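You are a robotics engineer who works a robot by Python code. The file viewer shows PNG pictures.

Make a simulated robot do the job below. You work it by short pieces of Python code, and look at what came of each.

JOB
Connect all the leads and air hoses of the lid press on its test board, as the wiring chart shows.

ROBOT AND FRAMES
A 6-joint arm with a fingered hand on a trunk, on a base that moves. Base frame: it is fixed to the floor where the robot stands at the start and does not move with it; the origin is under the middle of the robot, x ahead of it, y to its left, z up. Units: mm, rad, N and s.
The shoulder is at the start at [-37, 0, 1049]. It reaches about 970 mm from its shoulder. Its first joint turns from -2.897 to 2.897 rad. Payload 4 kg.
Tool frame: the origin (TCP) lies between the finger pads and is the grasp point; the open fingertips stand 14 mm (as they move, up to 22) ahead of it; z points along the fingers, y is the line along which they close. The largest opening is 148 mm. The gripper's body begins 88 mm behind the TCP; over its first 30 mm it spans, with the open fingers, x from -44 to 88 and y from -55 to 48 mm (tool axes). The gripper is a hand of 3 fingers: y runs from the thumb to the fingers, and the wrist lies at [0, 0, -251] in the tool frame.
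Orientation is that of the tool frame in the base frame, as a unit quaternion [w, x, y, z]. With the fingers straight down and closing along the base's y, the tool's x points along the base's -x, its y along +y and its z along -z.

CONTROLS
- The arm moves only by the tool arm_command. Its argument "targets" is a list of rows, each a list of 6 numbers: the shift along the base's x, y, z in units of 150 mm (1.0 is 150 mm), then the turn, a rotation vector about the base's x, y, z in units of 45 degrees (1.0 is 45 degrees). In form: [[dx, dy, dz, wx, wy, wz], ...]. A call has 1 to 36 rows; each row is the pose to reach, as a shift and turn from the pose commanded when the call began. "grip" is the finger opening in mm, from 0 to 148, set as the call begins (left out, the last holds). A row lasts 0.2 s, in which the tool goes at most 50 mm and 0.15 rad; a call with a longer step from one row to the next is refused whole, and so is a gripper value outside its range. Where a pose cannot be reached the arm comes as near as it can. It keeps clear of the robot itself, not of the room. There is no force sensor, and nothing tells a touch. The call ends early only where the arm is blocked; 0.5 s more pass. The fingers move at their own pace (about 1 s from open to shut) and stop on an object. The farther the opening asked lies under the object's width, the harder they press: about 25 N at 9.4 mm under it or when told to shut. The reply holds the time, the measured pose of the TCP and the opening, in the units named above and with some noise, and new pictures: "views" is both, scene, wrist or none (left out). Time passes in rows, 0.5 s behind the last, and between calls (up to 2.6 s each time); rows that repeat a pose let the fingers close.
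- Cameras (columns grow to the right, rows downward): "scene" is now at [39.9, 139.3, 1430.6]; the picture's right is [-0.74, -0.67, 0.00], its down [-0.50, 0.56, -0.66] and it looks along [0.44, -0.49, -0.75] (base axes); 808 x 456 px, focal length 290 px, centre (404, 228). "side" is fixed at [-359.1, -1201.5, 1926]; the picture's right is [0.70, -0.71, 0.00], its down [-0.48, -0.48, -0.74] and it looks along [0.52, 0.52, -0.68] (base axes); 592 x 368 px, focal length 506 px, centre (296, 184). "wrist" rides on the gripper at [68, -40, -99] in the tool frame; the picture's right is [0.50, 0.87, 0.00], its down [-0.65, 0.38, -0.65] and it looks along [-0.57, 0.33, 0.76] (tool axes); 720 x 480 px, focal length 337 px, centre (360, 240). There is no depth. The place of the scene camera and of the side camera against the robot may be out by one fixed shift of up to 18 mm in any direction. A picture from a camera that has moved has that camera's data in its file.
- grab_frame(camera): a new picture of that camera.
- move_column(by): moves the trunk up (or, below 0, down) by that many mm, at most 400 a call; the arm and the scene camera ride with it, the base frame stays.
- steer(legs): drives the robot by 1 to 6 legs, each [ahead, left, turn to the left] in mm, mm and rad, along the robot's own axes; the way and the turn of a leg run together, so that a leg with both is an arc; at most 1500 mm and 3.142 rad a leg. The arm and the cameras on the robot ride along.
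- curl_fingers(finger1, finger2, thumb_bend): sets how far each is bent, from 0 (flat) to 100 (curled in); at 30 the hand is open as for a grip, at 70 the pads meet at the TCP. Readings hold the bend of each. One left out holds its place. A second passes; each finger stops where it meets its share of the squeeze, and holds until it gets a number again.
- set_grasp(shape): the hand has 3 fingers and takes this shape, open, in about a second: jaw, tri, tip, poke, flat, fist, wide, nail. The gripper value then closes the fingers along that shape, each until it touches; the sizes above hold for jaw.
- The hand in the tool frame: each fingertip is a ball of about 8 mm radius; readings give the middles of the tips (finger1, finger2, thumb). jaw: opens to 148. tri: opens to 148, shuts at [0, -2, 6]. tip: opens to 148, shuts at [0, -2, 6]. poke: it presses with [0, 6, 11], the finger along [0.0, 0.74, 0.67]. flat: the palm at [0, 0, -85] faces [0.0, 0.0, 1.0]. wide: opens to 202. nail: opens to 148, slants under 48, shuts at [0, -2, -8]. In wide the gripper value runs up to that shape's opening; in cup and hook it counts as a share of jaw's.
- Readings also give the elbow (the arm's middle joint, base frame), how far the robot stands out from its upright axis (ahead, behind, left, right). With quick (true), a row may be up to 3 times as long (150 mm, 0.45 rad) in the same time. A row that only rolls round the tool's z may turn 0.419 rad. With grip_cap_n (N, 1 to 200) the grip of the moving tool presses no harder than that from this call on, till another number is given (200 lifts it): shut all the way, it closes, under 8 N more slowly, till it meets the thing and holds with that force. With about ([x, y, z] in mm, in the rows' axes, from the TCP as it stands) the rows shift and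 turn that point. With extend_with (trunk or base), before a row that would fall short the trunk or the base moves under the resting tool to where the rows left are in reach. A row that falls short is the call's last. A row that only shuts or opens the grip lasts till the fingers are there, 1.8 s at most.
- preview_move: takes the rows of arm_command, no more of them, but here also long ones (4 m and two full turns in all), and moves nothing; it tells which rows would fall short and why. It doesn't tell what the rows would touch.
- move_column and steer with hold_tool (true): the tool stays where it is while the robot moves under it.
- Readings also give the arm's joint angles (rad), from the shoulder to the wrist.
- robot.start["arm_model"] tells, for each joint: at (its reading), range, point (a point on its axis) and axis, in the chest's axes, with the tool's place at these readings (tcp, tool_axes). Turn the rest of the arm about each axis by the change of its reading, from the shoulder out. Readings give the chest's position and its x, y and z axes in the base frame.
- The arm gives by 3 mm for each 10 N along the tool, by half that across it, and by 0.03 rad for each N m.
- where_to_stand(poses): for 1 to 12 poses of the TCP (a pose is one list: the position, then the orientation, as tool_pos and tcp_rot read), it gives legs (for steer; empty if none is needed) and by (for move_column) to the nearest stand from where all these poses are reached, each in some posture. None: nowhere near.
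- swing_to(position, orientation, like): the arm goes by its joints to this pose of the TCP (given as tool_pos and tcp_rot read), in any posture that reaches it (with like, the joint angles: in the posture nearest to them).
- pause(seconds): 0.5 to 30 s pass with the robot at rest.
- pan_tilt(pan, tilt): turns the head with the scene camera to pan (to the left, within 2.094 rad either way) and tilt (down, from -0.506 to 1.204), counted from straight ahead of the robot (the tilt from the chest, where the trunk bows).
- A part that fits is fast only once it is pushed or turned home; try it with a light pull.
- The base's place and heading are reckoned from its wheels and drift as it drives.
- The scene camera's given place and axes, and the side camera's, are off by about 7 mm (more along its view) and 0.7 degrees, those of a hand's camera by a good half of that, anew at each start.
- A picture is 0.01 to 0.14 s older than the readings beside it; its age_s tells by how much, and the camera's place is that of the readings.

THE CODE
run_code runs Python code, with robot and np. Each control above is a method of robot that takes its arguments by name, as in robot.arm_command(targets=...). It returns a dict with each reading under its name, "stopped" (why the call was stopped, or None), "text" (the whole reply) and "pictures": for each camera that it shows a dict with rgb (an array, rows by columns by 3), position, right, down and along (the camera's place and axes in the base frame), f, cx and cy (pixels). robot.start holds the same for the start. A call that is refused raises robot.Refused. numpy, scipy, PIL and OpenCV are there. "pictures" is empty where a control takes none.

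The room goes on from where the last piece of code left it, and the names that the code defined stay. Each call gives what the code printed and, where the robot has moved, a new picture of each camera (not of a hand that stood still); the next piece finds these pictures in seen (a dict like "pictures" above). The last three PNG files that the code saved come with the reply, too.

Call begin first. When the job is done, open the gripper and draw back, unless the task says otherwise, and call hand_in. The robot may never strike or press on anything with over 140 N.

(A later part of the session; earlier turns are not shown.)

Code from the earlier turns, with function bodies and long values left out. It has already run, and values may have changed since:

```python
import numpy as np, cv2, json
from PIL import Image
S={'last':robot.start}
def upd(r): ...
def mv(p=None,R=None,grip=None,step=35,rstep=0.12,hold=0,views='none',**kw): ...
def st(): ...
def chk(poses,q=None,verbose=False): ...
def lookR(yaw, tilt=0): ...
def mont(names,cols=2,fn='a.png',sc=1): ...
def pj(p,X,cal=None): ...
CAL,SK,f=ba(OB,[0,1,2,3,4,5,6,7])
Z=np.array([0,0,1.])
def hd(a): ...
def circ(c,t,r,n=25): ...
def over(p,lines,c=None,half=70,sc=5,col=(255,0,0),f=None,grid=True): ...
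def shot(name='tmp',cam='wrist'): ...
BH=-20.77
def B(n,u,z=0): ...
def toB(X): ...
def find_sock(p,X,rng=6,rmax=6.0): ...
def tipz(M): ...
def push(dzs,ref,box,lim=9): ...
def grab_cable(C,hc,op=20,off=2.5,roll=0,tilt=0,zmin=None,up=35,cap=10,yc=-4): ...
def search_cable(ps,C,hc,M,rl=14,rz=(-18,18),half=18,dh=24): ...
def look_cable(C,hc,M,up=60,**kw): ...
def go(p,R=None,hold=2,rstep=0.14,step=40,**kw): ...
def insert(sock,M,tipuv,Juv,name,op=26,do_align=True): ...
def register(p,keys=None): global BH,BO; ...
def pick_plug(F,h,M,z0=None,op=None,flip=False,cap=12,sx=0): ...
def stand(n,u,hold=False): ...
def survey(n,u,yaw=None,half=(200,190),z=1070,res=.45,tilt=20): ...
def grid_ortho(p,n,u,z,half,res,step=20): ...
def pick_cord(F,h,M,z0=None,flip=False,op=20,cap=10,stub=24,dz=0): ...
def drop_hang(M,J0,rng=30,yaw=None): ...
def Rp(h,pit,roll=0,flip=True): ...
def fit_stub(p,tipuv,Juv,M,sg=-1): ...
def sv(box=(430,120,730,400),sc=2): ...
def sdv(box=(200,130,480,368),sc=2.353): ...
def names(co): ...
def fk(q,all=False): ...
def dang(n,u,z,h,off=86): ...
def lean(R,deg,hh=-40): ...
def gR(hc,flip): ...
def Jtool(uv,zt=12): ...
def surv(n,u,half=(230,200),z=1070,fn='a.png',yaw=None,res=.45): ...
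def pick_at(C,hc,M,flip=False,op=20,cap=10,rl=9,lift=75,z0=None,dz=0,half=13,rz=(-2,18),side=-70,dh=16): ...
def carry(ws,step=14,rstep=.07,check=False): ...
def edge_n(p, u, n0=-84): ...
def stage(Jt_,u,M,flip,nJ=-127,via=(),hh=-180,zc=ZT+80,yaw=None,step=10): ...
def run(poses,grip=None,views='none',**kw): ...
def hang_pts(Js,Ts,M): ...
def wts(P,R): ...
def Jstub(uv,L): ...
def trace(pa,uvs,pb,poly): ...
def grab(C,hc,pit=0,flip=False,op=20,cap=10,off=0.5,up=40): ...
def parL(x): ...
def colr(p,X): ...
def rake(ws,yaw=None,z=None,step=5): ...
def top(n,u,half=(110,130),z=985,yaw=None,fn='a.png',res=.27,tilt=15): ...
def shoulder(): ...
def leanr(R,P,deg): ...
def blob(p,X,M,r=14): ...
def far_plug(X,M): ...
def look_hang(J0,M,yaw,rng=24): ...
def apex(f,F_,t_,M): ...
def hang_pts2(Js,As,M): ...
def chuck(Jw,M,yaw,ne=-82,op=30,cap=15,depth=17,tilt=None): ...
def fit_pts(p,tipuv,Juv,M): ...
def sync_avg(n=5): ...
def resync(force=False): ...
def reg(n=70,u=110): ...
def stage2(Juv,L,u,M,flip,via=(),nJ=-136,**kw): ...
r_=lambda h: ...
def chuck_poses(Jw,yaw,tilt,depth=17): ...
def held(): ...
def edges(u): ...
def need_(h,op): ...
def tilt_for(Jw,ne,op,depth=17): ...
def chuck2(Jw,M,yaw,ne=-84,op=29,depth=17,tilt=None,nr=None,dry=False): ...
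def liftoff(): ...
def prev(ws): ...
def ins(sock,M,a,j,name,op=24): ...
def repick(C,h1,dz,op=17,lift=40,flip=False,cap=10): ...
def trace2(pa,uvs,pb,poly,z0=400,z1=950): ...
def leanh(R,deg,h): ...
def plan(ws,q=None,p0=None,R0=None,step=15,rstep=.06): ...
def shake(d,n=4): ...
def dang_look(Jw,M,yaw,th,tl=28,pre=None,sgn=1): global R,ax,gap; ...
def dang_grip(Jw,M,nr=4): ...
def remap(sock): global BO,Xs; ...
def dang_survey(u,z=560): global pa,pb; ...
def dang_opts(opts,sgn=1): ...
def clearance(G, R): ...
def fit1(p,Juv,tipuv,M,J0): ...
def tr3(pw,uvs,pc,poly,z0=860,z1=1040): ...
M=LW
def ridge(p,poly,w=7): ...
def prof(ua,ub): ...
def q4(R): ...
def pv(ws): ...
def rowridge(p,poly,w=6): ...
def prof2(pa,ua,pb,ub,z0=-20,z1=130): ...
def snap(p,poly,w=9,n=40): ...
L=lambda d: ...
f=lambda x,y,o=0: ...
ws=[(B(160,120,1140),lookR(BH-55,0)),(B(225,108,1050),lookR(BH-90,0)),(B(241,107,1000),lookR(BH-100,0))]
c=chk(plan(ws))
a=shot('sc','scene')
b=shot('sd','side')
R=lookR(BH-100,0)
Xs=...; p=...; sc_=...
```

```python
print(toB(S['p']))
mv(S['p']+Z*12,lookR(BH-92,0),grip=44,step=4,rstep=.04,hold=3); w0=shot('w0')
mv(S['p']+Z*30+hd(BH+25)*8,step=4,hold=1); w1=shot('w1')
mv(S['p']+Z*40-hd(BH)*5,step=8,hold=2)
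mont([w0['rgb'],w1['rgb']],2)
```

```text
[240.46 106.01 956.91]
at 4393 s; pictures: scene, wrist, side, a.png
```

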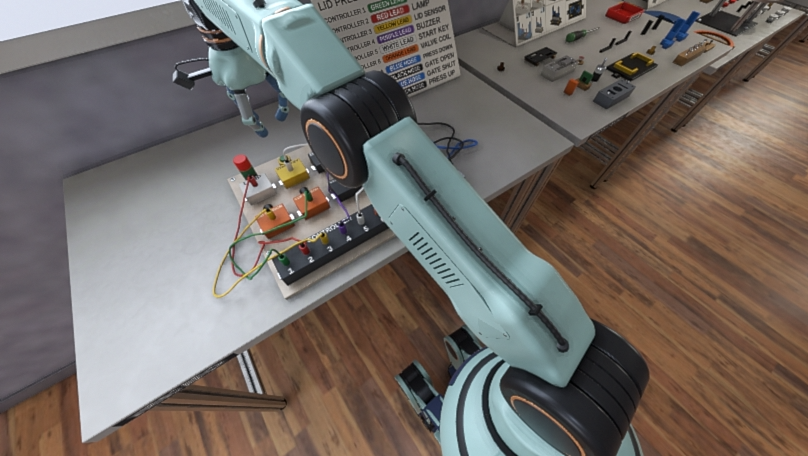

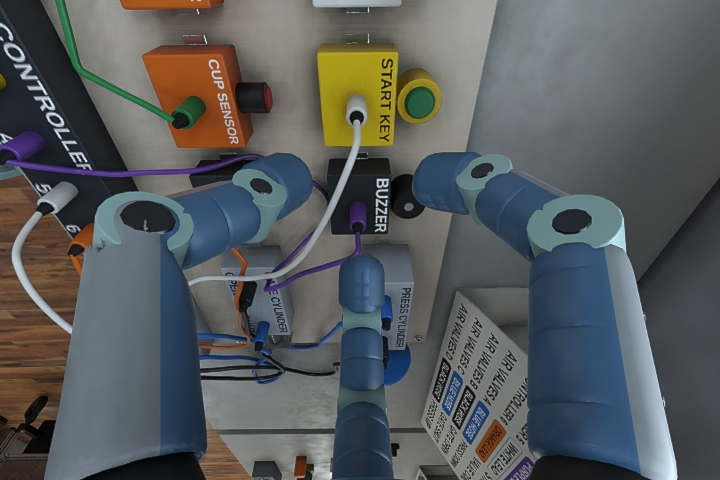

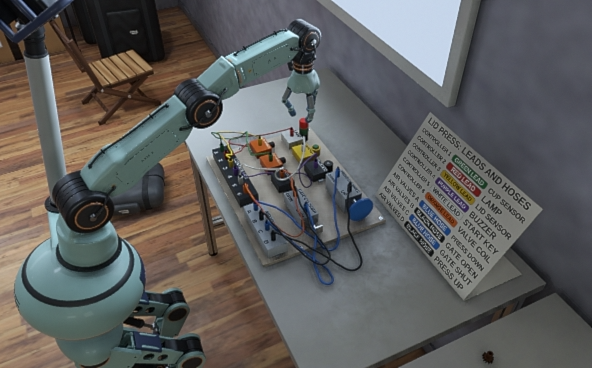

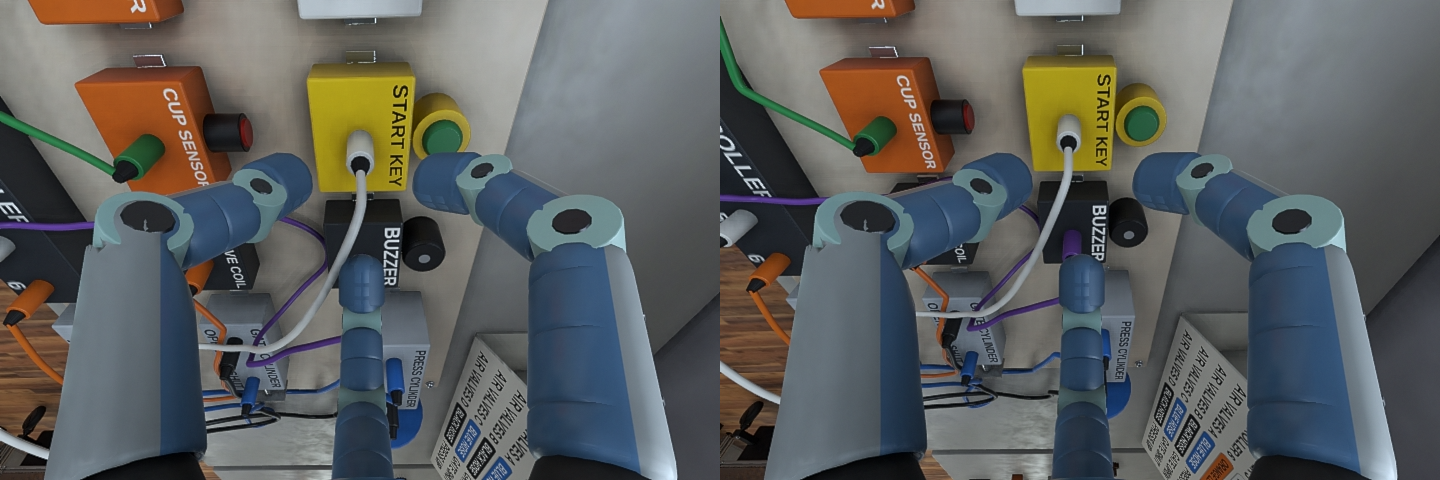

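```python
go(B(120,110,1120),lookR(BH-50,0),grip=148); stand(-560,215)
go(B(-150,50,1060),lookR(BH,-10))
P={}
for nm,u in (('L',45),('M',175),('R',350)):
    go(B(-135,u,965),lookR(BH,-18),hold=4); P[nm]=shot('v'+nm)
mv(S['p']+Z*120)
mont([over(P['L'],[],c=tuple(pj(P['L'],B(0,45,905))),half=100,sc=3,grid=False),over(P['M'],[],c=tuple(pj(P['M'],B(0,175,905))),half=100,sc=3,grid=False),over(P['R'],[],c=tuple(pj(P['R'],B(0,355,915))),half=100,sc=3,grid=False)],3)
mont([P[k]['rgb'] for k in 'LR'],2,'b.png'); print({k:toB(v).round().tolist() for k,v in SK.items()})
```

```text
stand [-559.79  222.92    0.  ] -0.404
{'A': [0.0, 295.0, 895.0], 'B': [0.0, 337.0, 895.0], 'C': [0.0, 379.0, 895.0], 'D': [-0.0, 422.0, 895.0], 'buz': [241.0, 197.0, 890.0], 'c1': [0.0, 0.0, 895.0], 'c2': [0.0, 43.0, 895.0], 'c3': [-0.0, 86.0, 895.0], 'c4': [-0.0, 129.0, 895.0], 'c5': [0.0, 172.0, 895.0], 'c6': [-0.0, 215.0, 895.0], 'coil': [125.0, 198.0, 890.0], 'cup': [125.0, 107.0, 890.0], 'down': [266.0, 292.0, 917.0], 'key': [241.0, 107.0, 890.0], 'lamp': [241.0, 16.0, 890.0], 'lid': [125.0, 17.0, 890.0], 'open': [125.0, 292.0, 896.0], 'shut': [126.0, 364.0, 896.0], 'up': [267.0, 364.0, 917.0]}
at 4406 s; pictures: scene, wrist, side, a.png, b.png
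```

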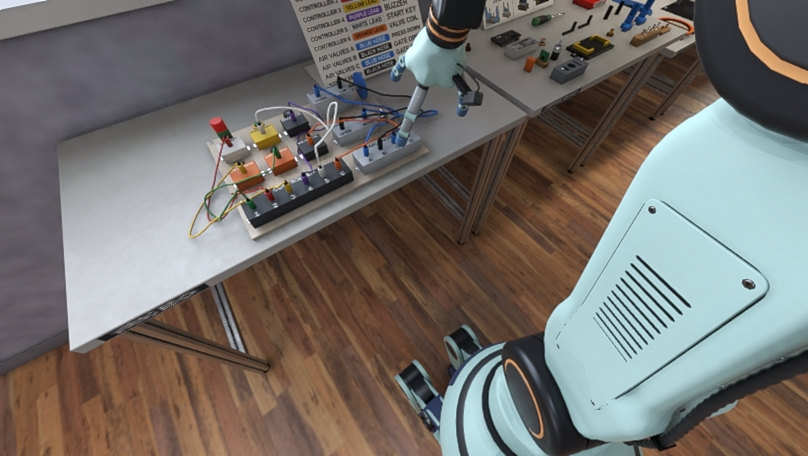

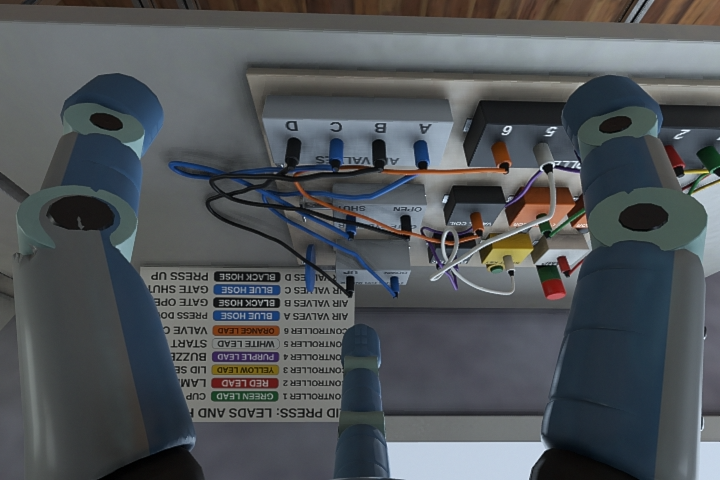

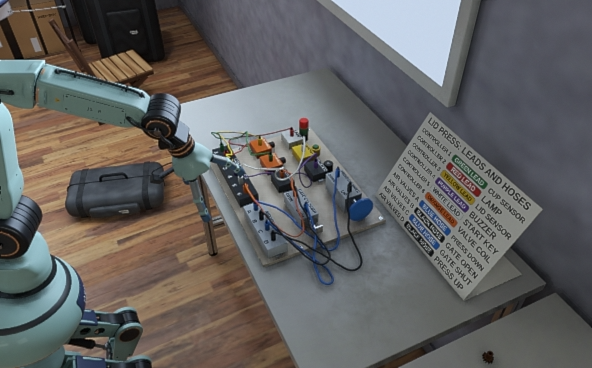

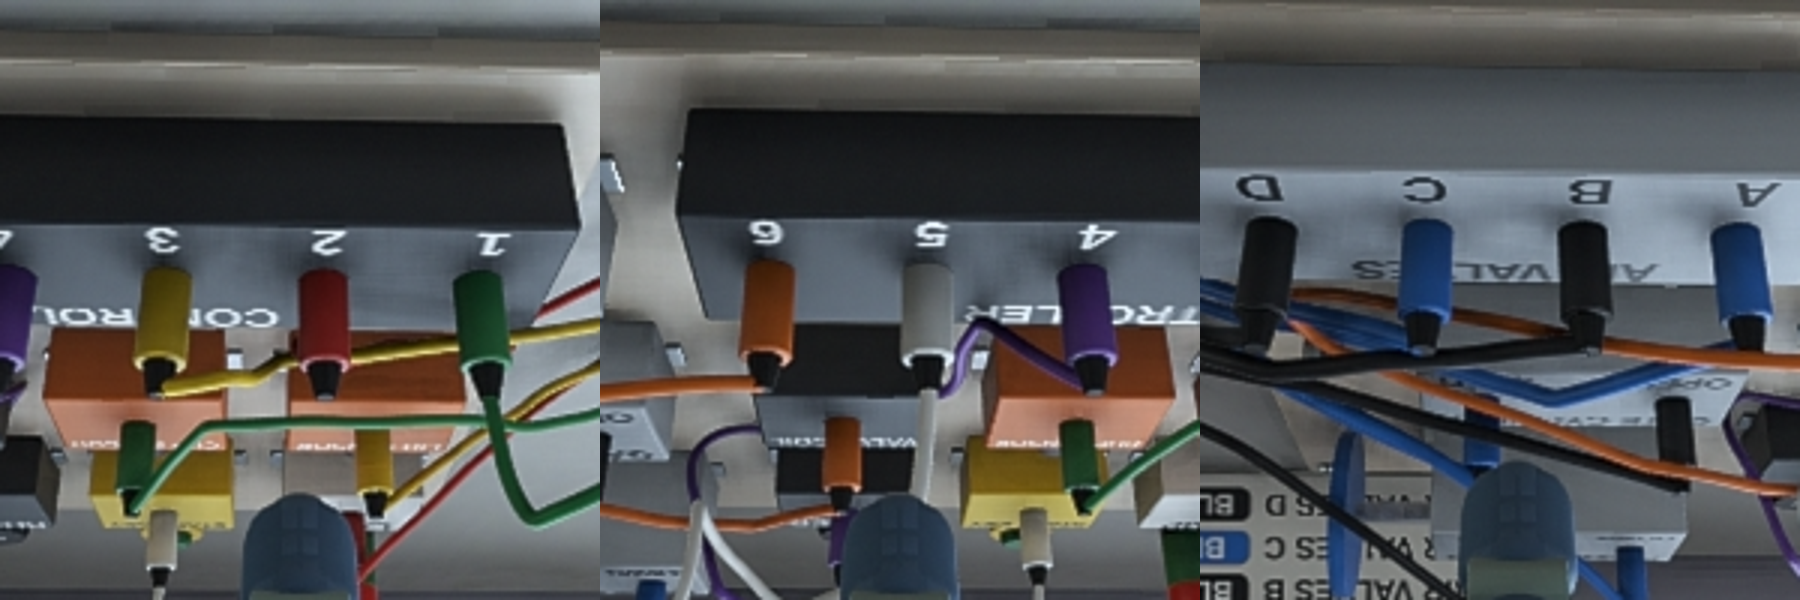

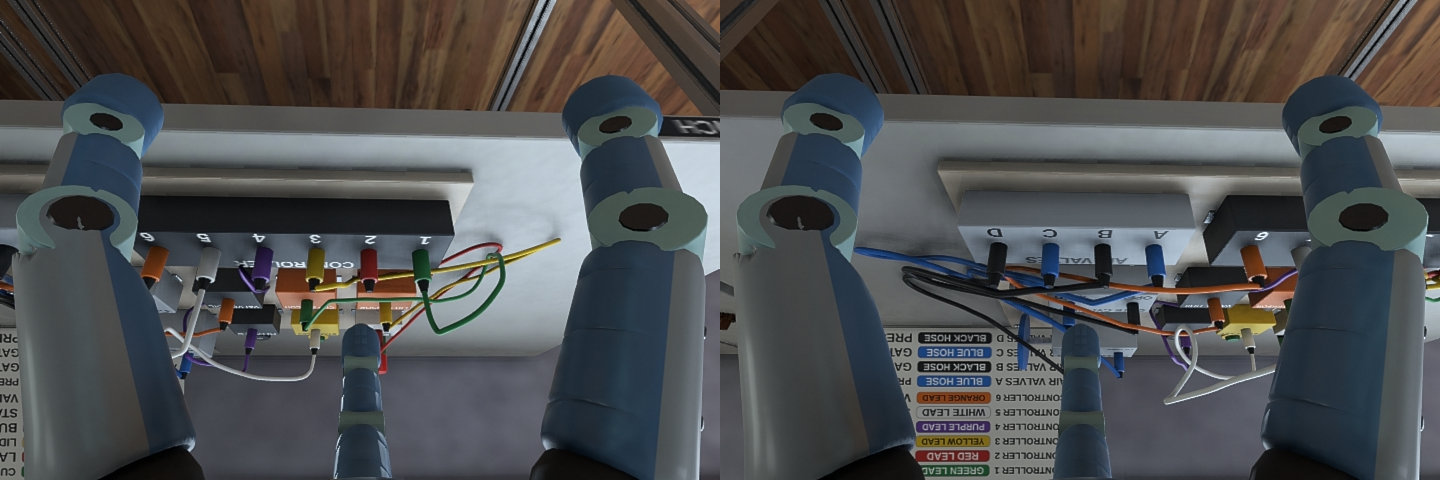

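```python
go(B(-150,200,1120),lookR(BH,0)); stand(-430,215)
for nm,n_,u in (('a',60,60),('b',60,200),('c',70,340)):
    go(B(n_,u,1075),lookR(BH,-3),hold=4); P[nm]=shot('v'+nm)
ims=[]
for nm,pt in (('a',B(185,60,900)),('b',B(185,185,900)),('c',B(195,330,910))):
    ims.append(over(P[nm],[],c=tuple(pj(P[nm],pt)),half=75,sc=4,grid=False)[::-1,::-1])
mont(ims,3,'b.png')
surv(140,400,half=(190,220),z=1130,res=.4,fn='a.png')
```

```text
stand [-431.51  203.68    0.  ] -0.397
Traceback (most recent call last):
  File "code414", line 8, in <module>
    surv(140,400,half=(190,220),z=1130,res=.4,fn='a.png')
    ~~~~^^^^^^^^^^^^^^^^^^^^^^^^^^^^^^^^^^^^^^^^^^^^^^^^^
  File "code116", line 4, in surv
    im=survey(n,u,half=half,z=z,yaw=yaw,res=res); Image.fromarray(im).save(fn)
  File "code82", line 5, in survey
    go(B(n-30,u,z),lookR(BH if yaw is None else yaw,tilt),hold=3); resync(); a=shot('pr0')
    ~~^^^^^^^^^^^^^^^^^^^^^^^^^^^^^^^^^^^^^^^^^^^^^^^^^^^^^^^^^^^
  File "code72", line 8, in go
    if c2[0]<0.03 or c2[1]>0.6: raise Exception('bad path %s %s'%(c,c2))
                                ^^^^^^^^^^^^^^^^^^^^^^^^^^^^^^^^^^^^^^^^
Exception: bad path (-9, np.float64(0.5193716242941504), array([ 0.29,  0.72,  0.  ,  0.5 , -0.06,  2.07, -1.38])) (-9, np.float64(0.46927184469006966), array([ 0.29,  0.86,  0.  ,  0.21, -0.06,  2.22, -1.39]))
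at 4415 s; pictures: scene, wrist, side, b.png
```

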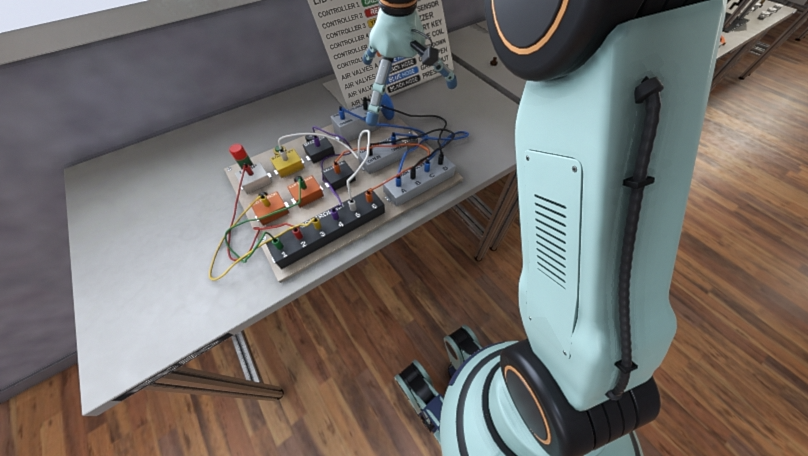

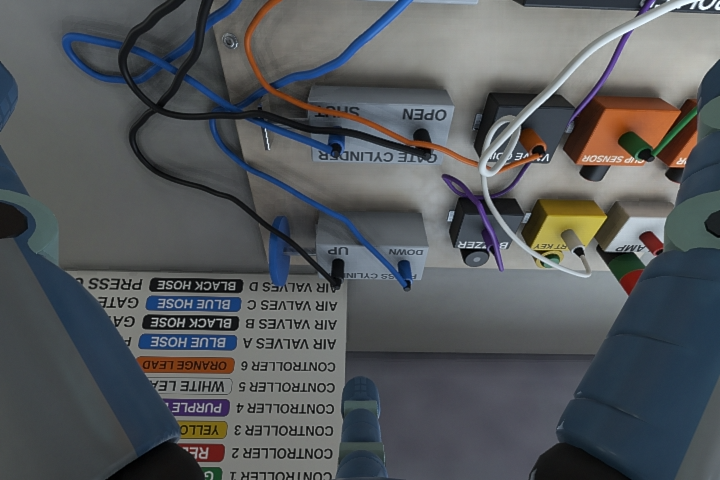

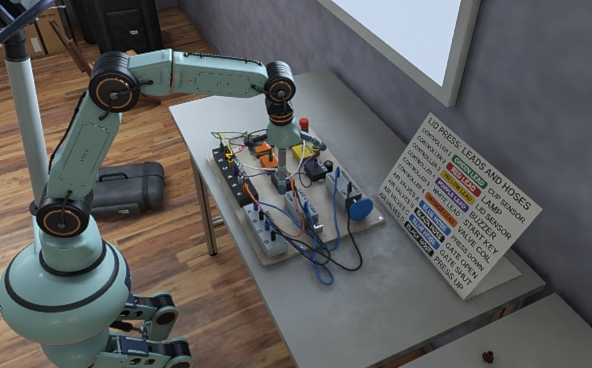

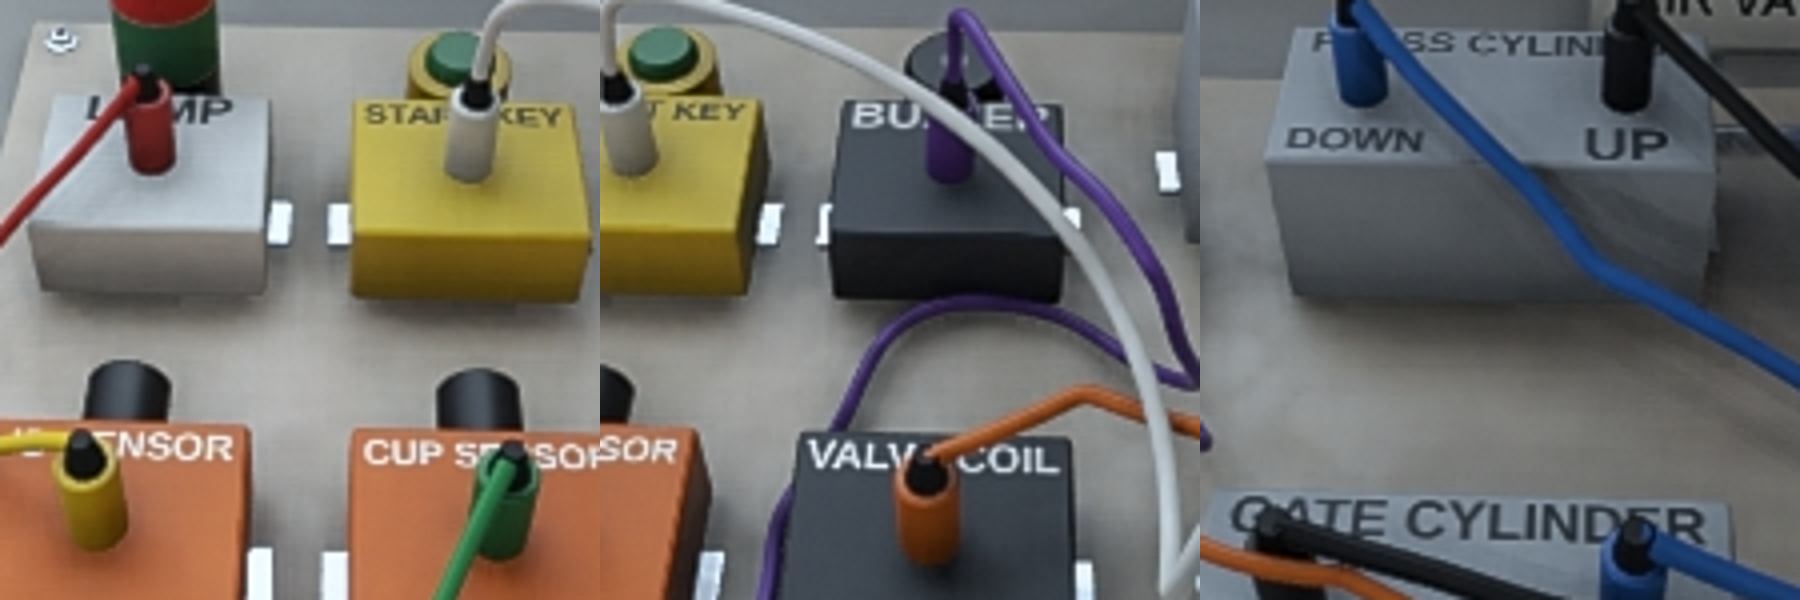

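```python
go(B(30,410,1075),lookR(BH,12),hold=4); p=shot('vh')
Image.fromarray(p['rgb'][::-1,::-1]).crop((130,100,650,480)).resize((1560,1140),Image.LANCZOS).save('a.png')
upd(robot.set_grasp(shape='jaw'))
go(B(-120,300,1150),lookR(BH,0),grip=148)
a=shot('sc','scene'); Image.fromarray(a['rgb']).crop((290,0,480,130)).resize((1140,780),Image.LANCZOS).save('b.png')
```

```text
at 4419 s; pictures: scene, wrist, side, a.png, b.png
```

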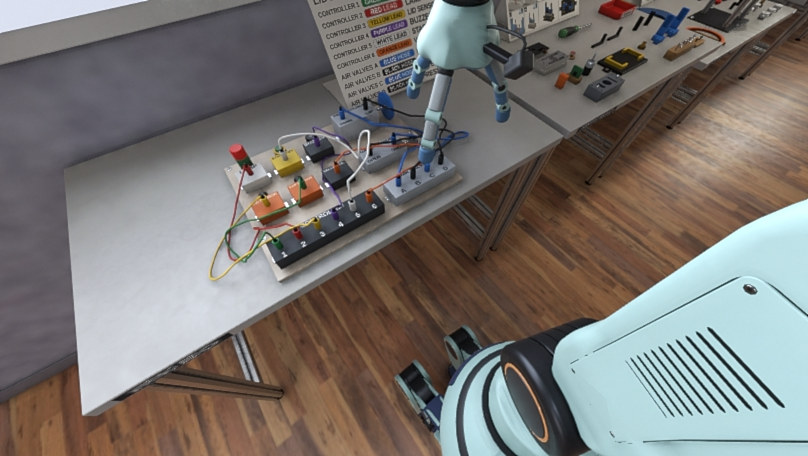

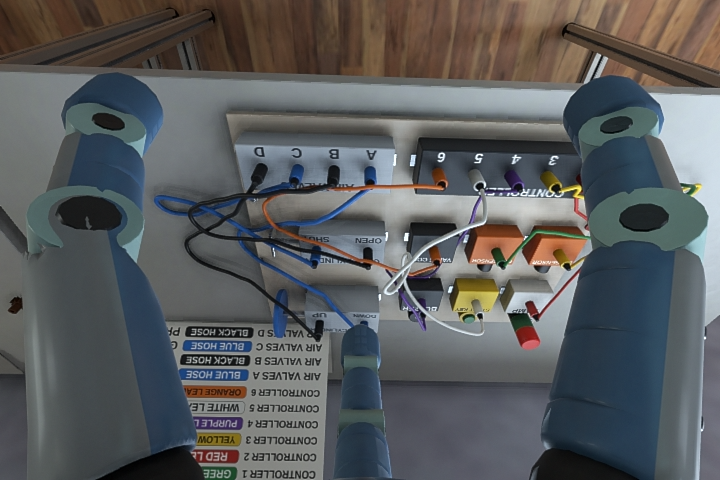

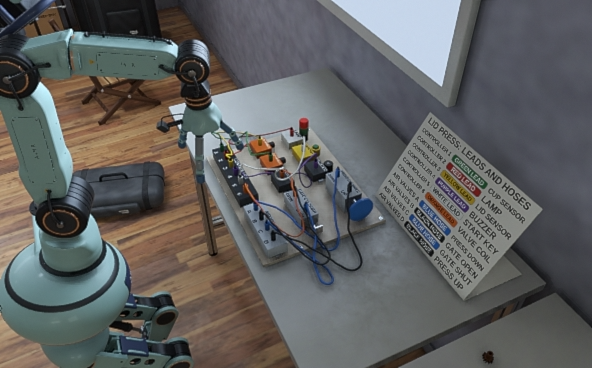

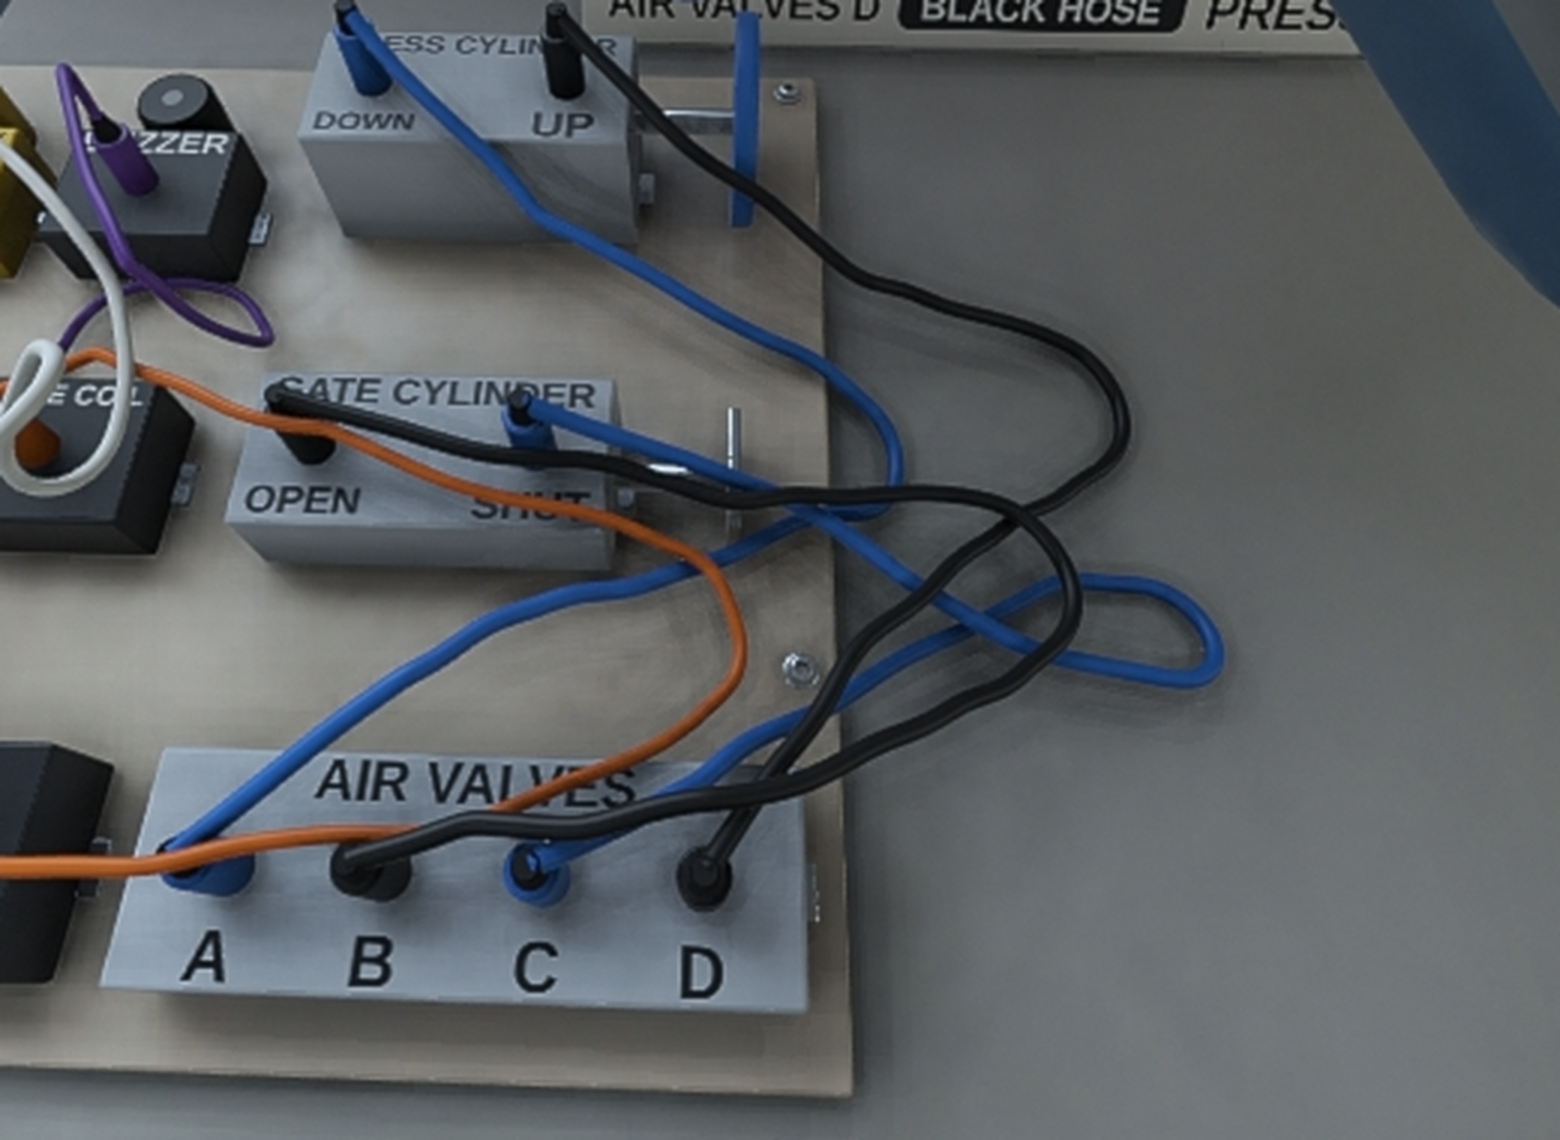

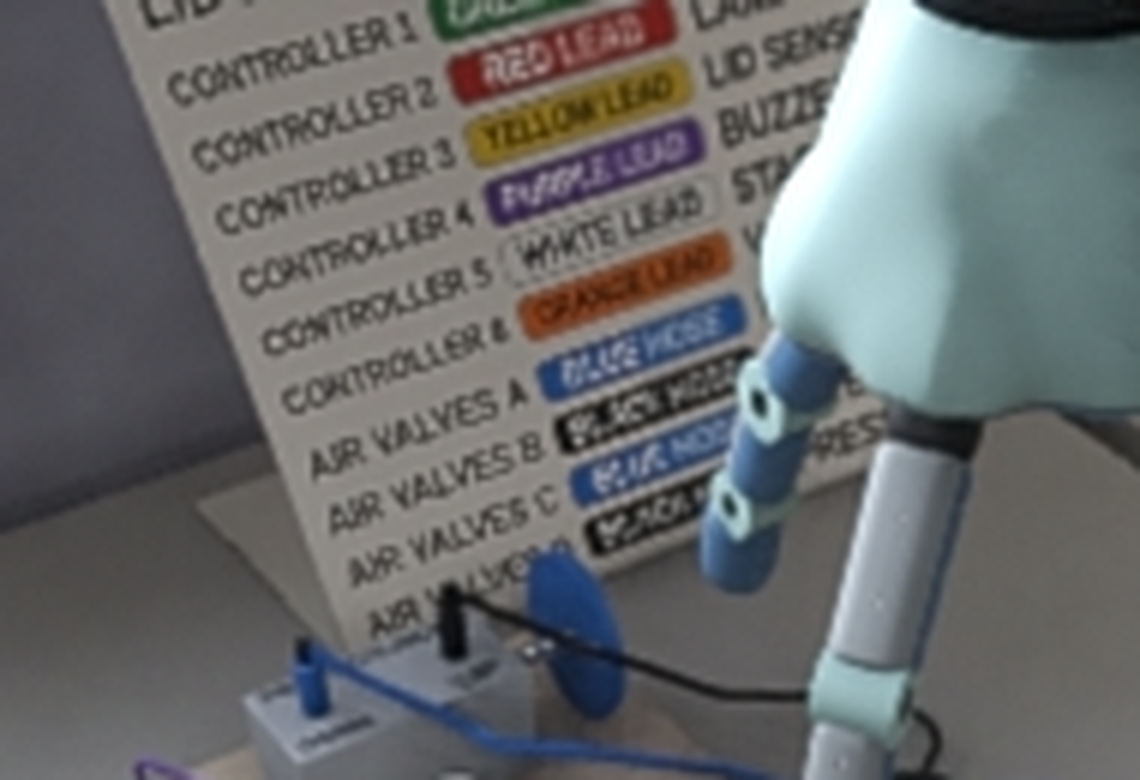

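```python
go(B(60,330,1090),lookR(BH-60,0),hold=2); go(B(110,300,1065),lookR(BH-80,0),hold=4); p1=shot('g1')
go(B(120,400,1065),lookR(BH+70,0),hold=4); p2=shot('g2')
mont([over(q,[],c=tuple(pj(q,B(125,328,905))),half=70,sc=5,grid=False)[::-1,::-1] for q in (p1,p2)],2,'b.png')
go(B(-100,300,1150),lookR(BH,0),grip=148); stand(-650,215)
upd(robot.pan_tilt(pan=-0.25,tilt=0.7)); go(B(-350,560,1150),lookR(BH,0)); upd(robot.pause(seconds=10))
a=shot('sc','scene'); Image.fromarray(a['rgb']).resize((1616,912),Image.LANCZOS).save('a.png'); st()
```

```text
stand [-656.47  216.96    0.  ] -0.406
t 4445.3 pos [-159.5 -542.3 1149. ] err [ 1.18  0.27 -1.  ] rerr [ 0.    0.   -0.13] g 147.8 q [0.866, 0.15, 0.0, 1.391, 0.138, 1.485, -1.944]
at 4445 s; pictures: scene, wrist, side, b.png, a.png
```

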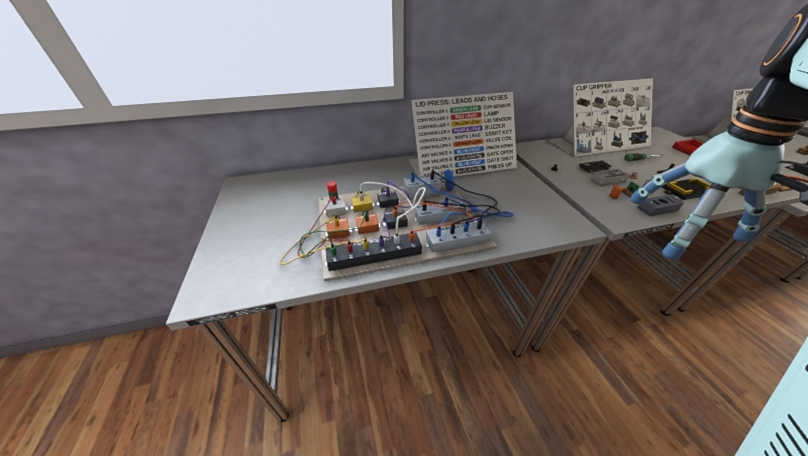

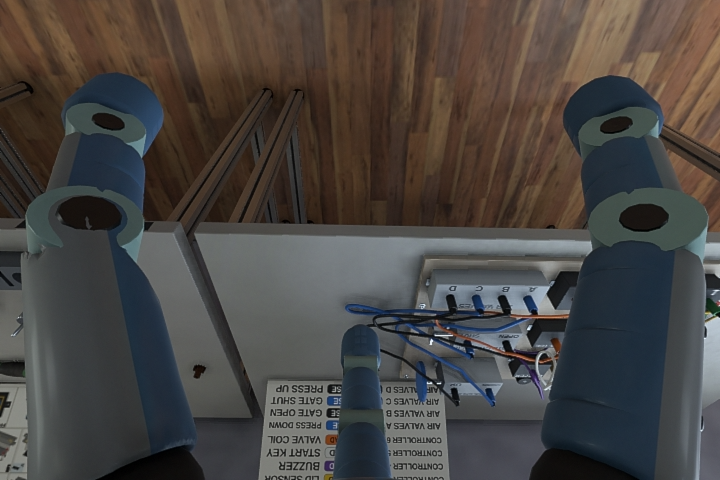

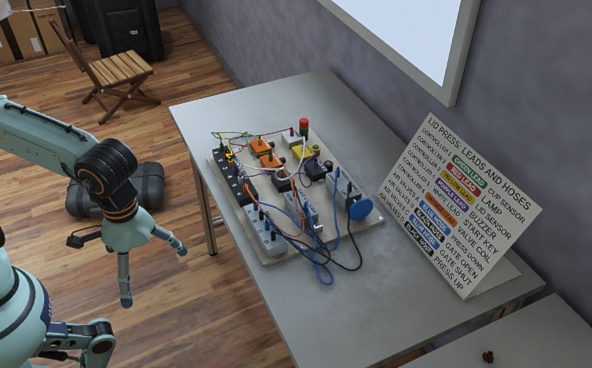

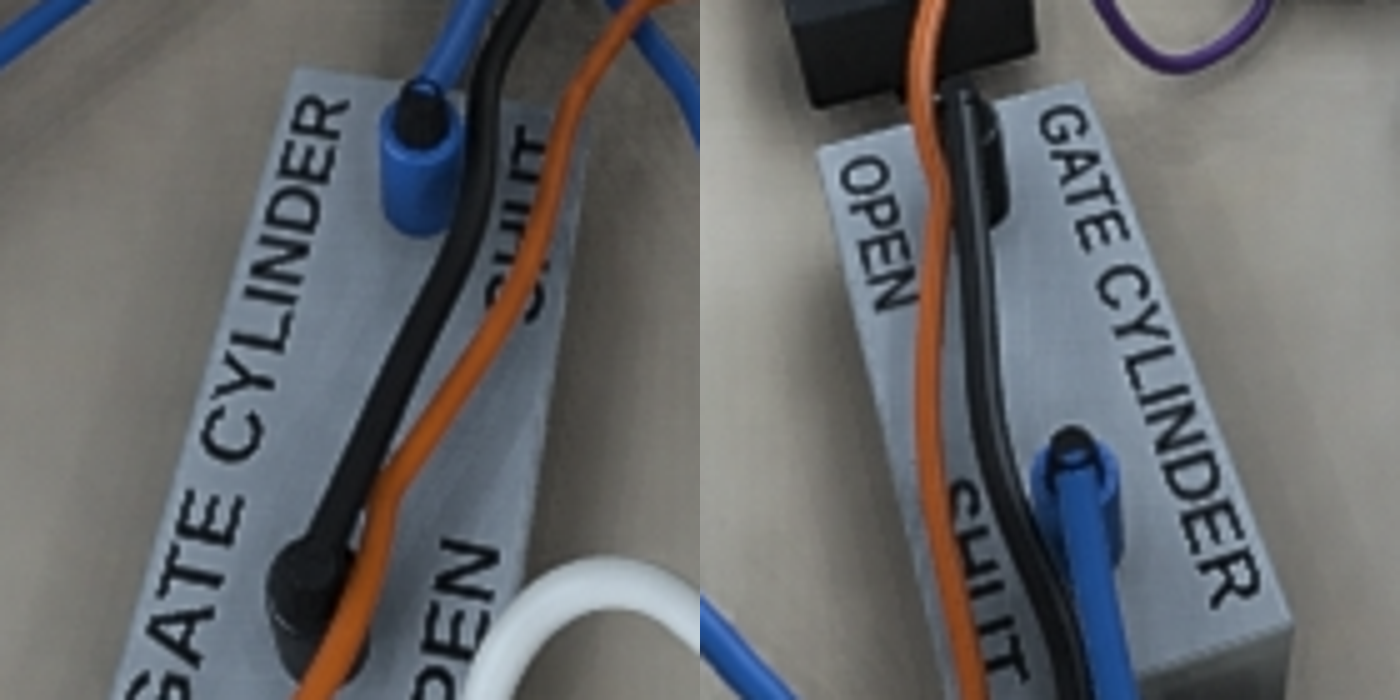

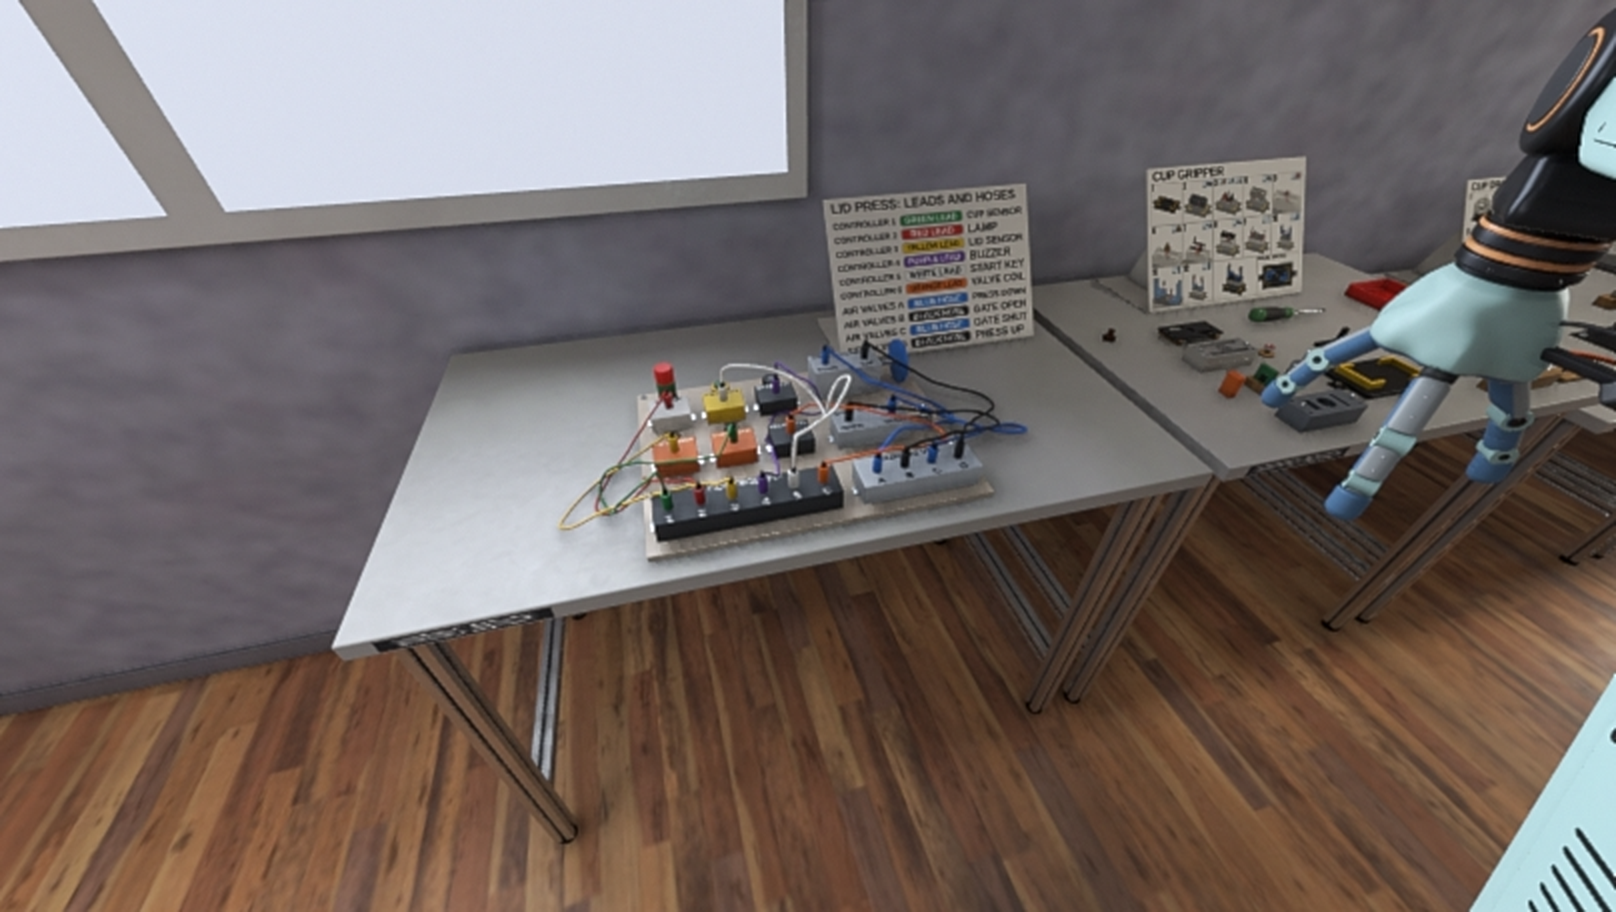

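Request:
hand_in()

```text
Handed in.
```

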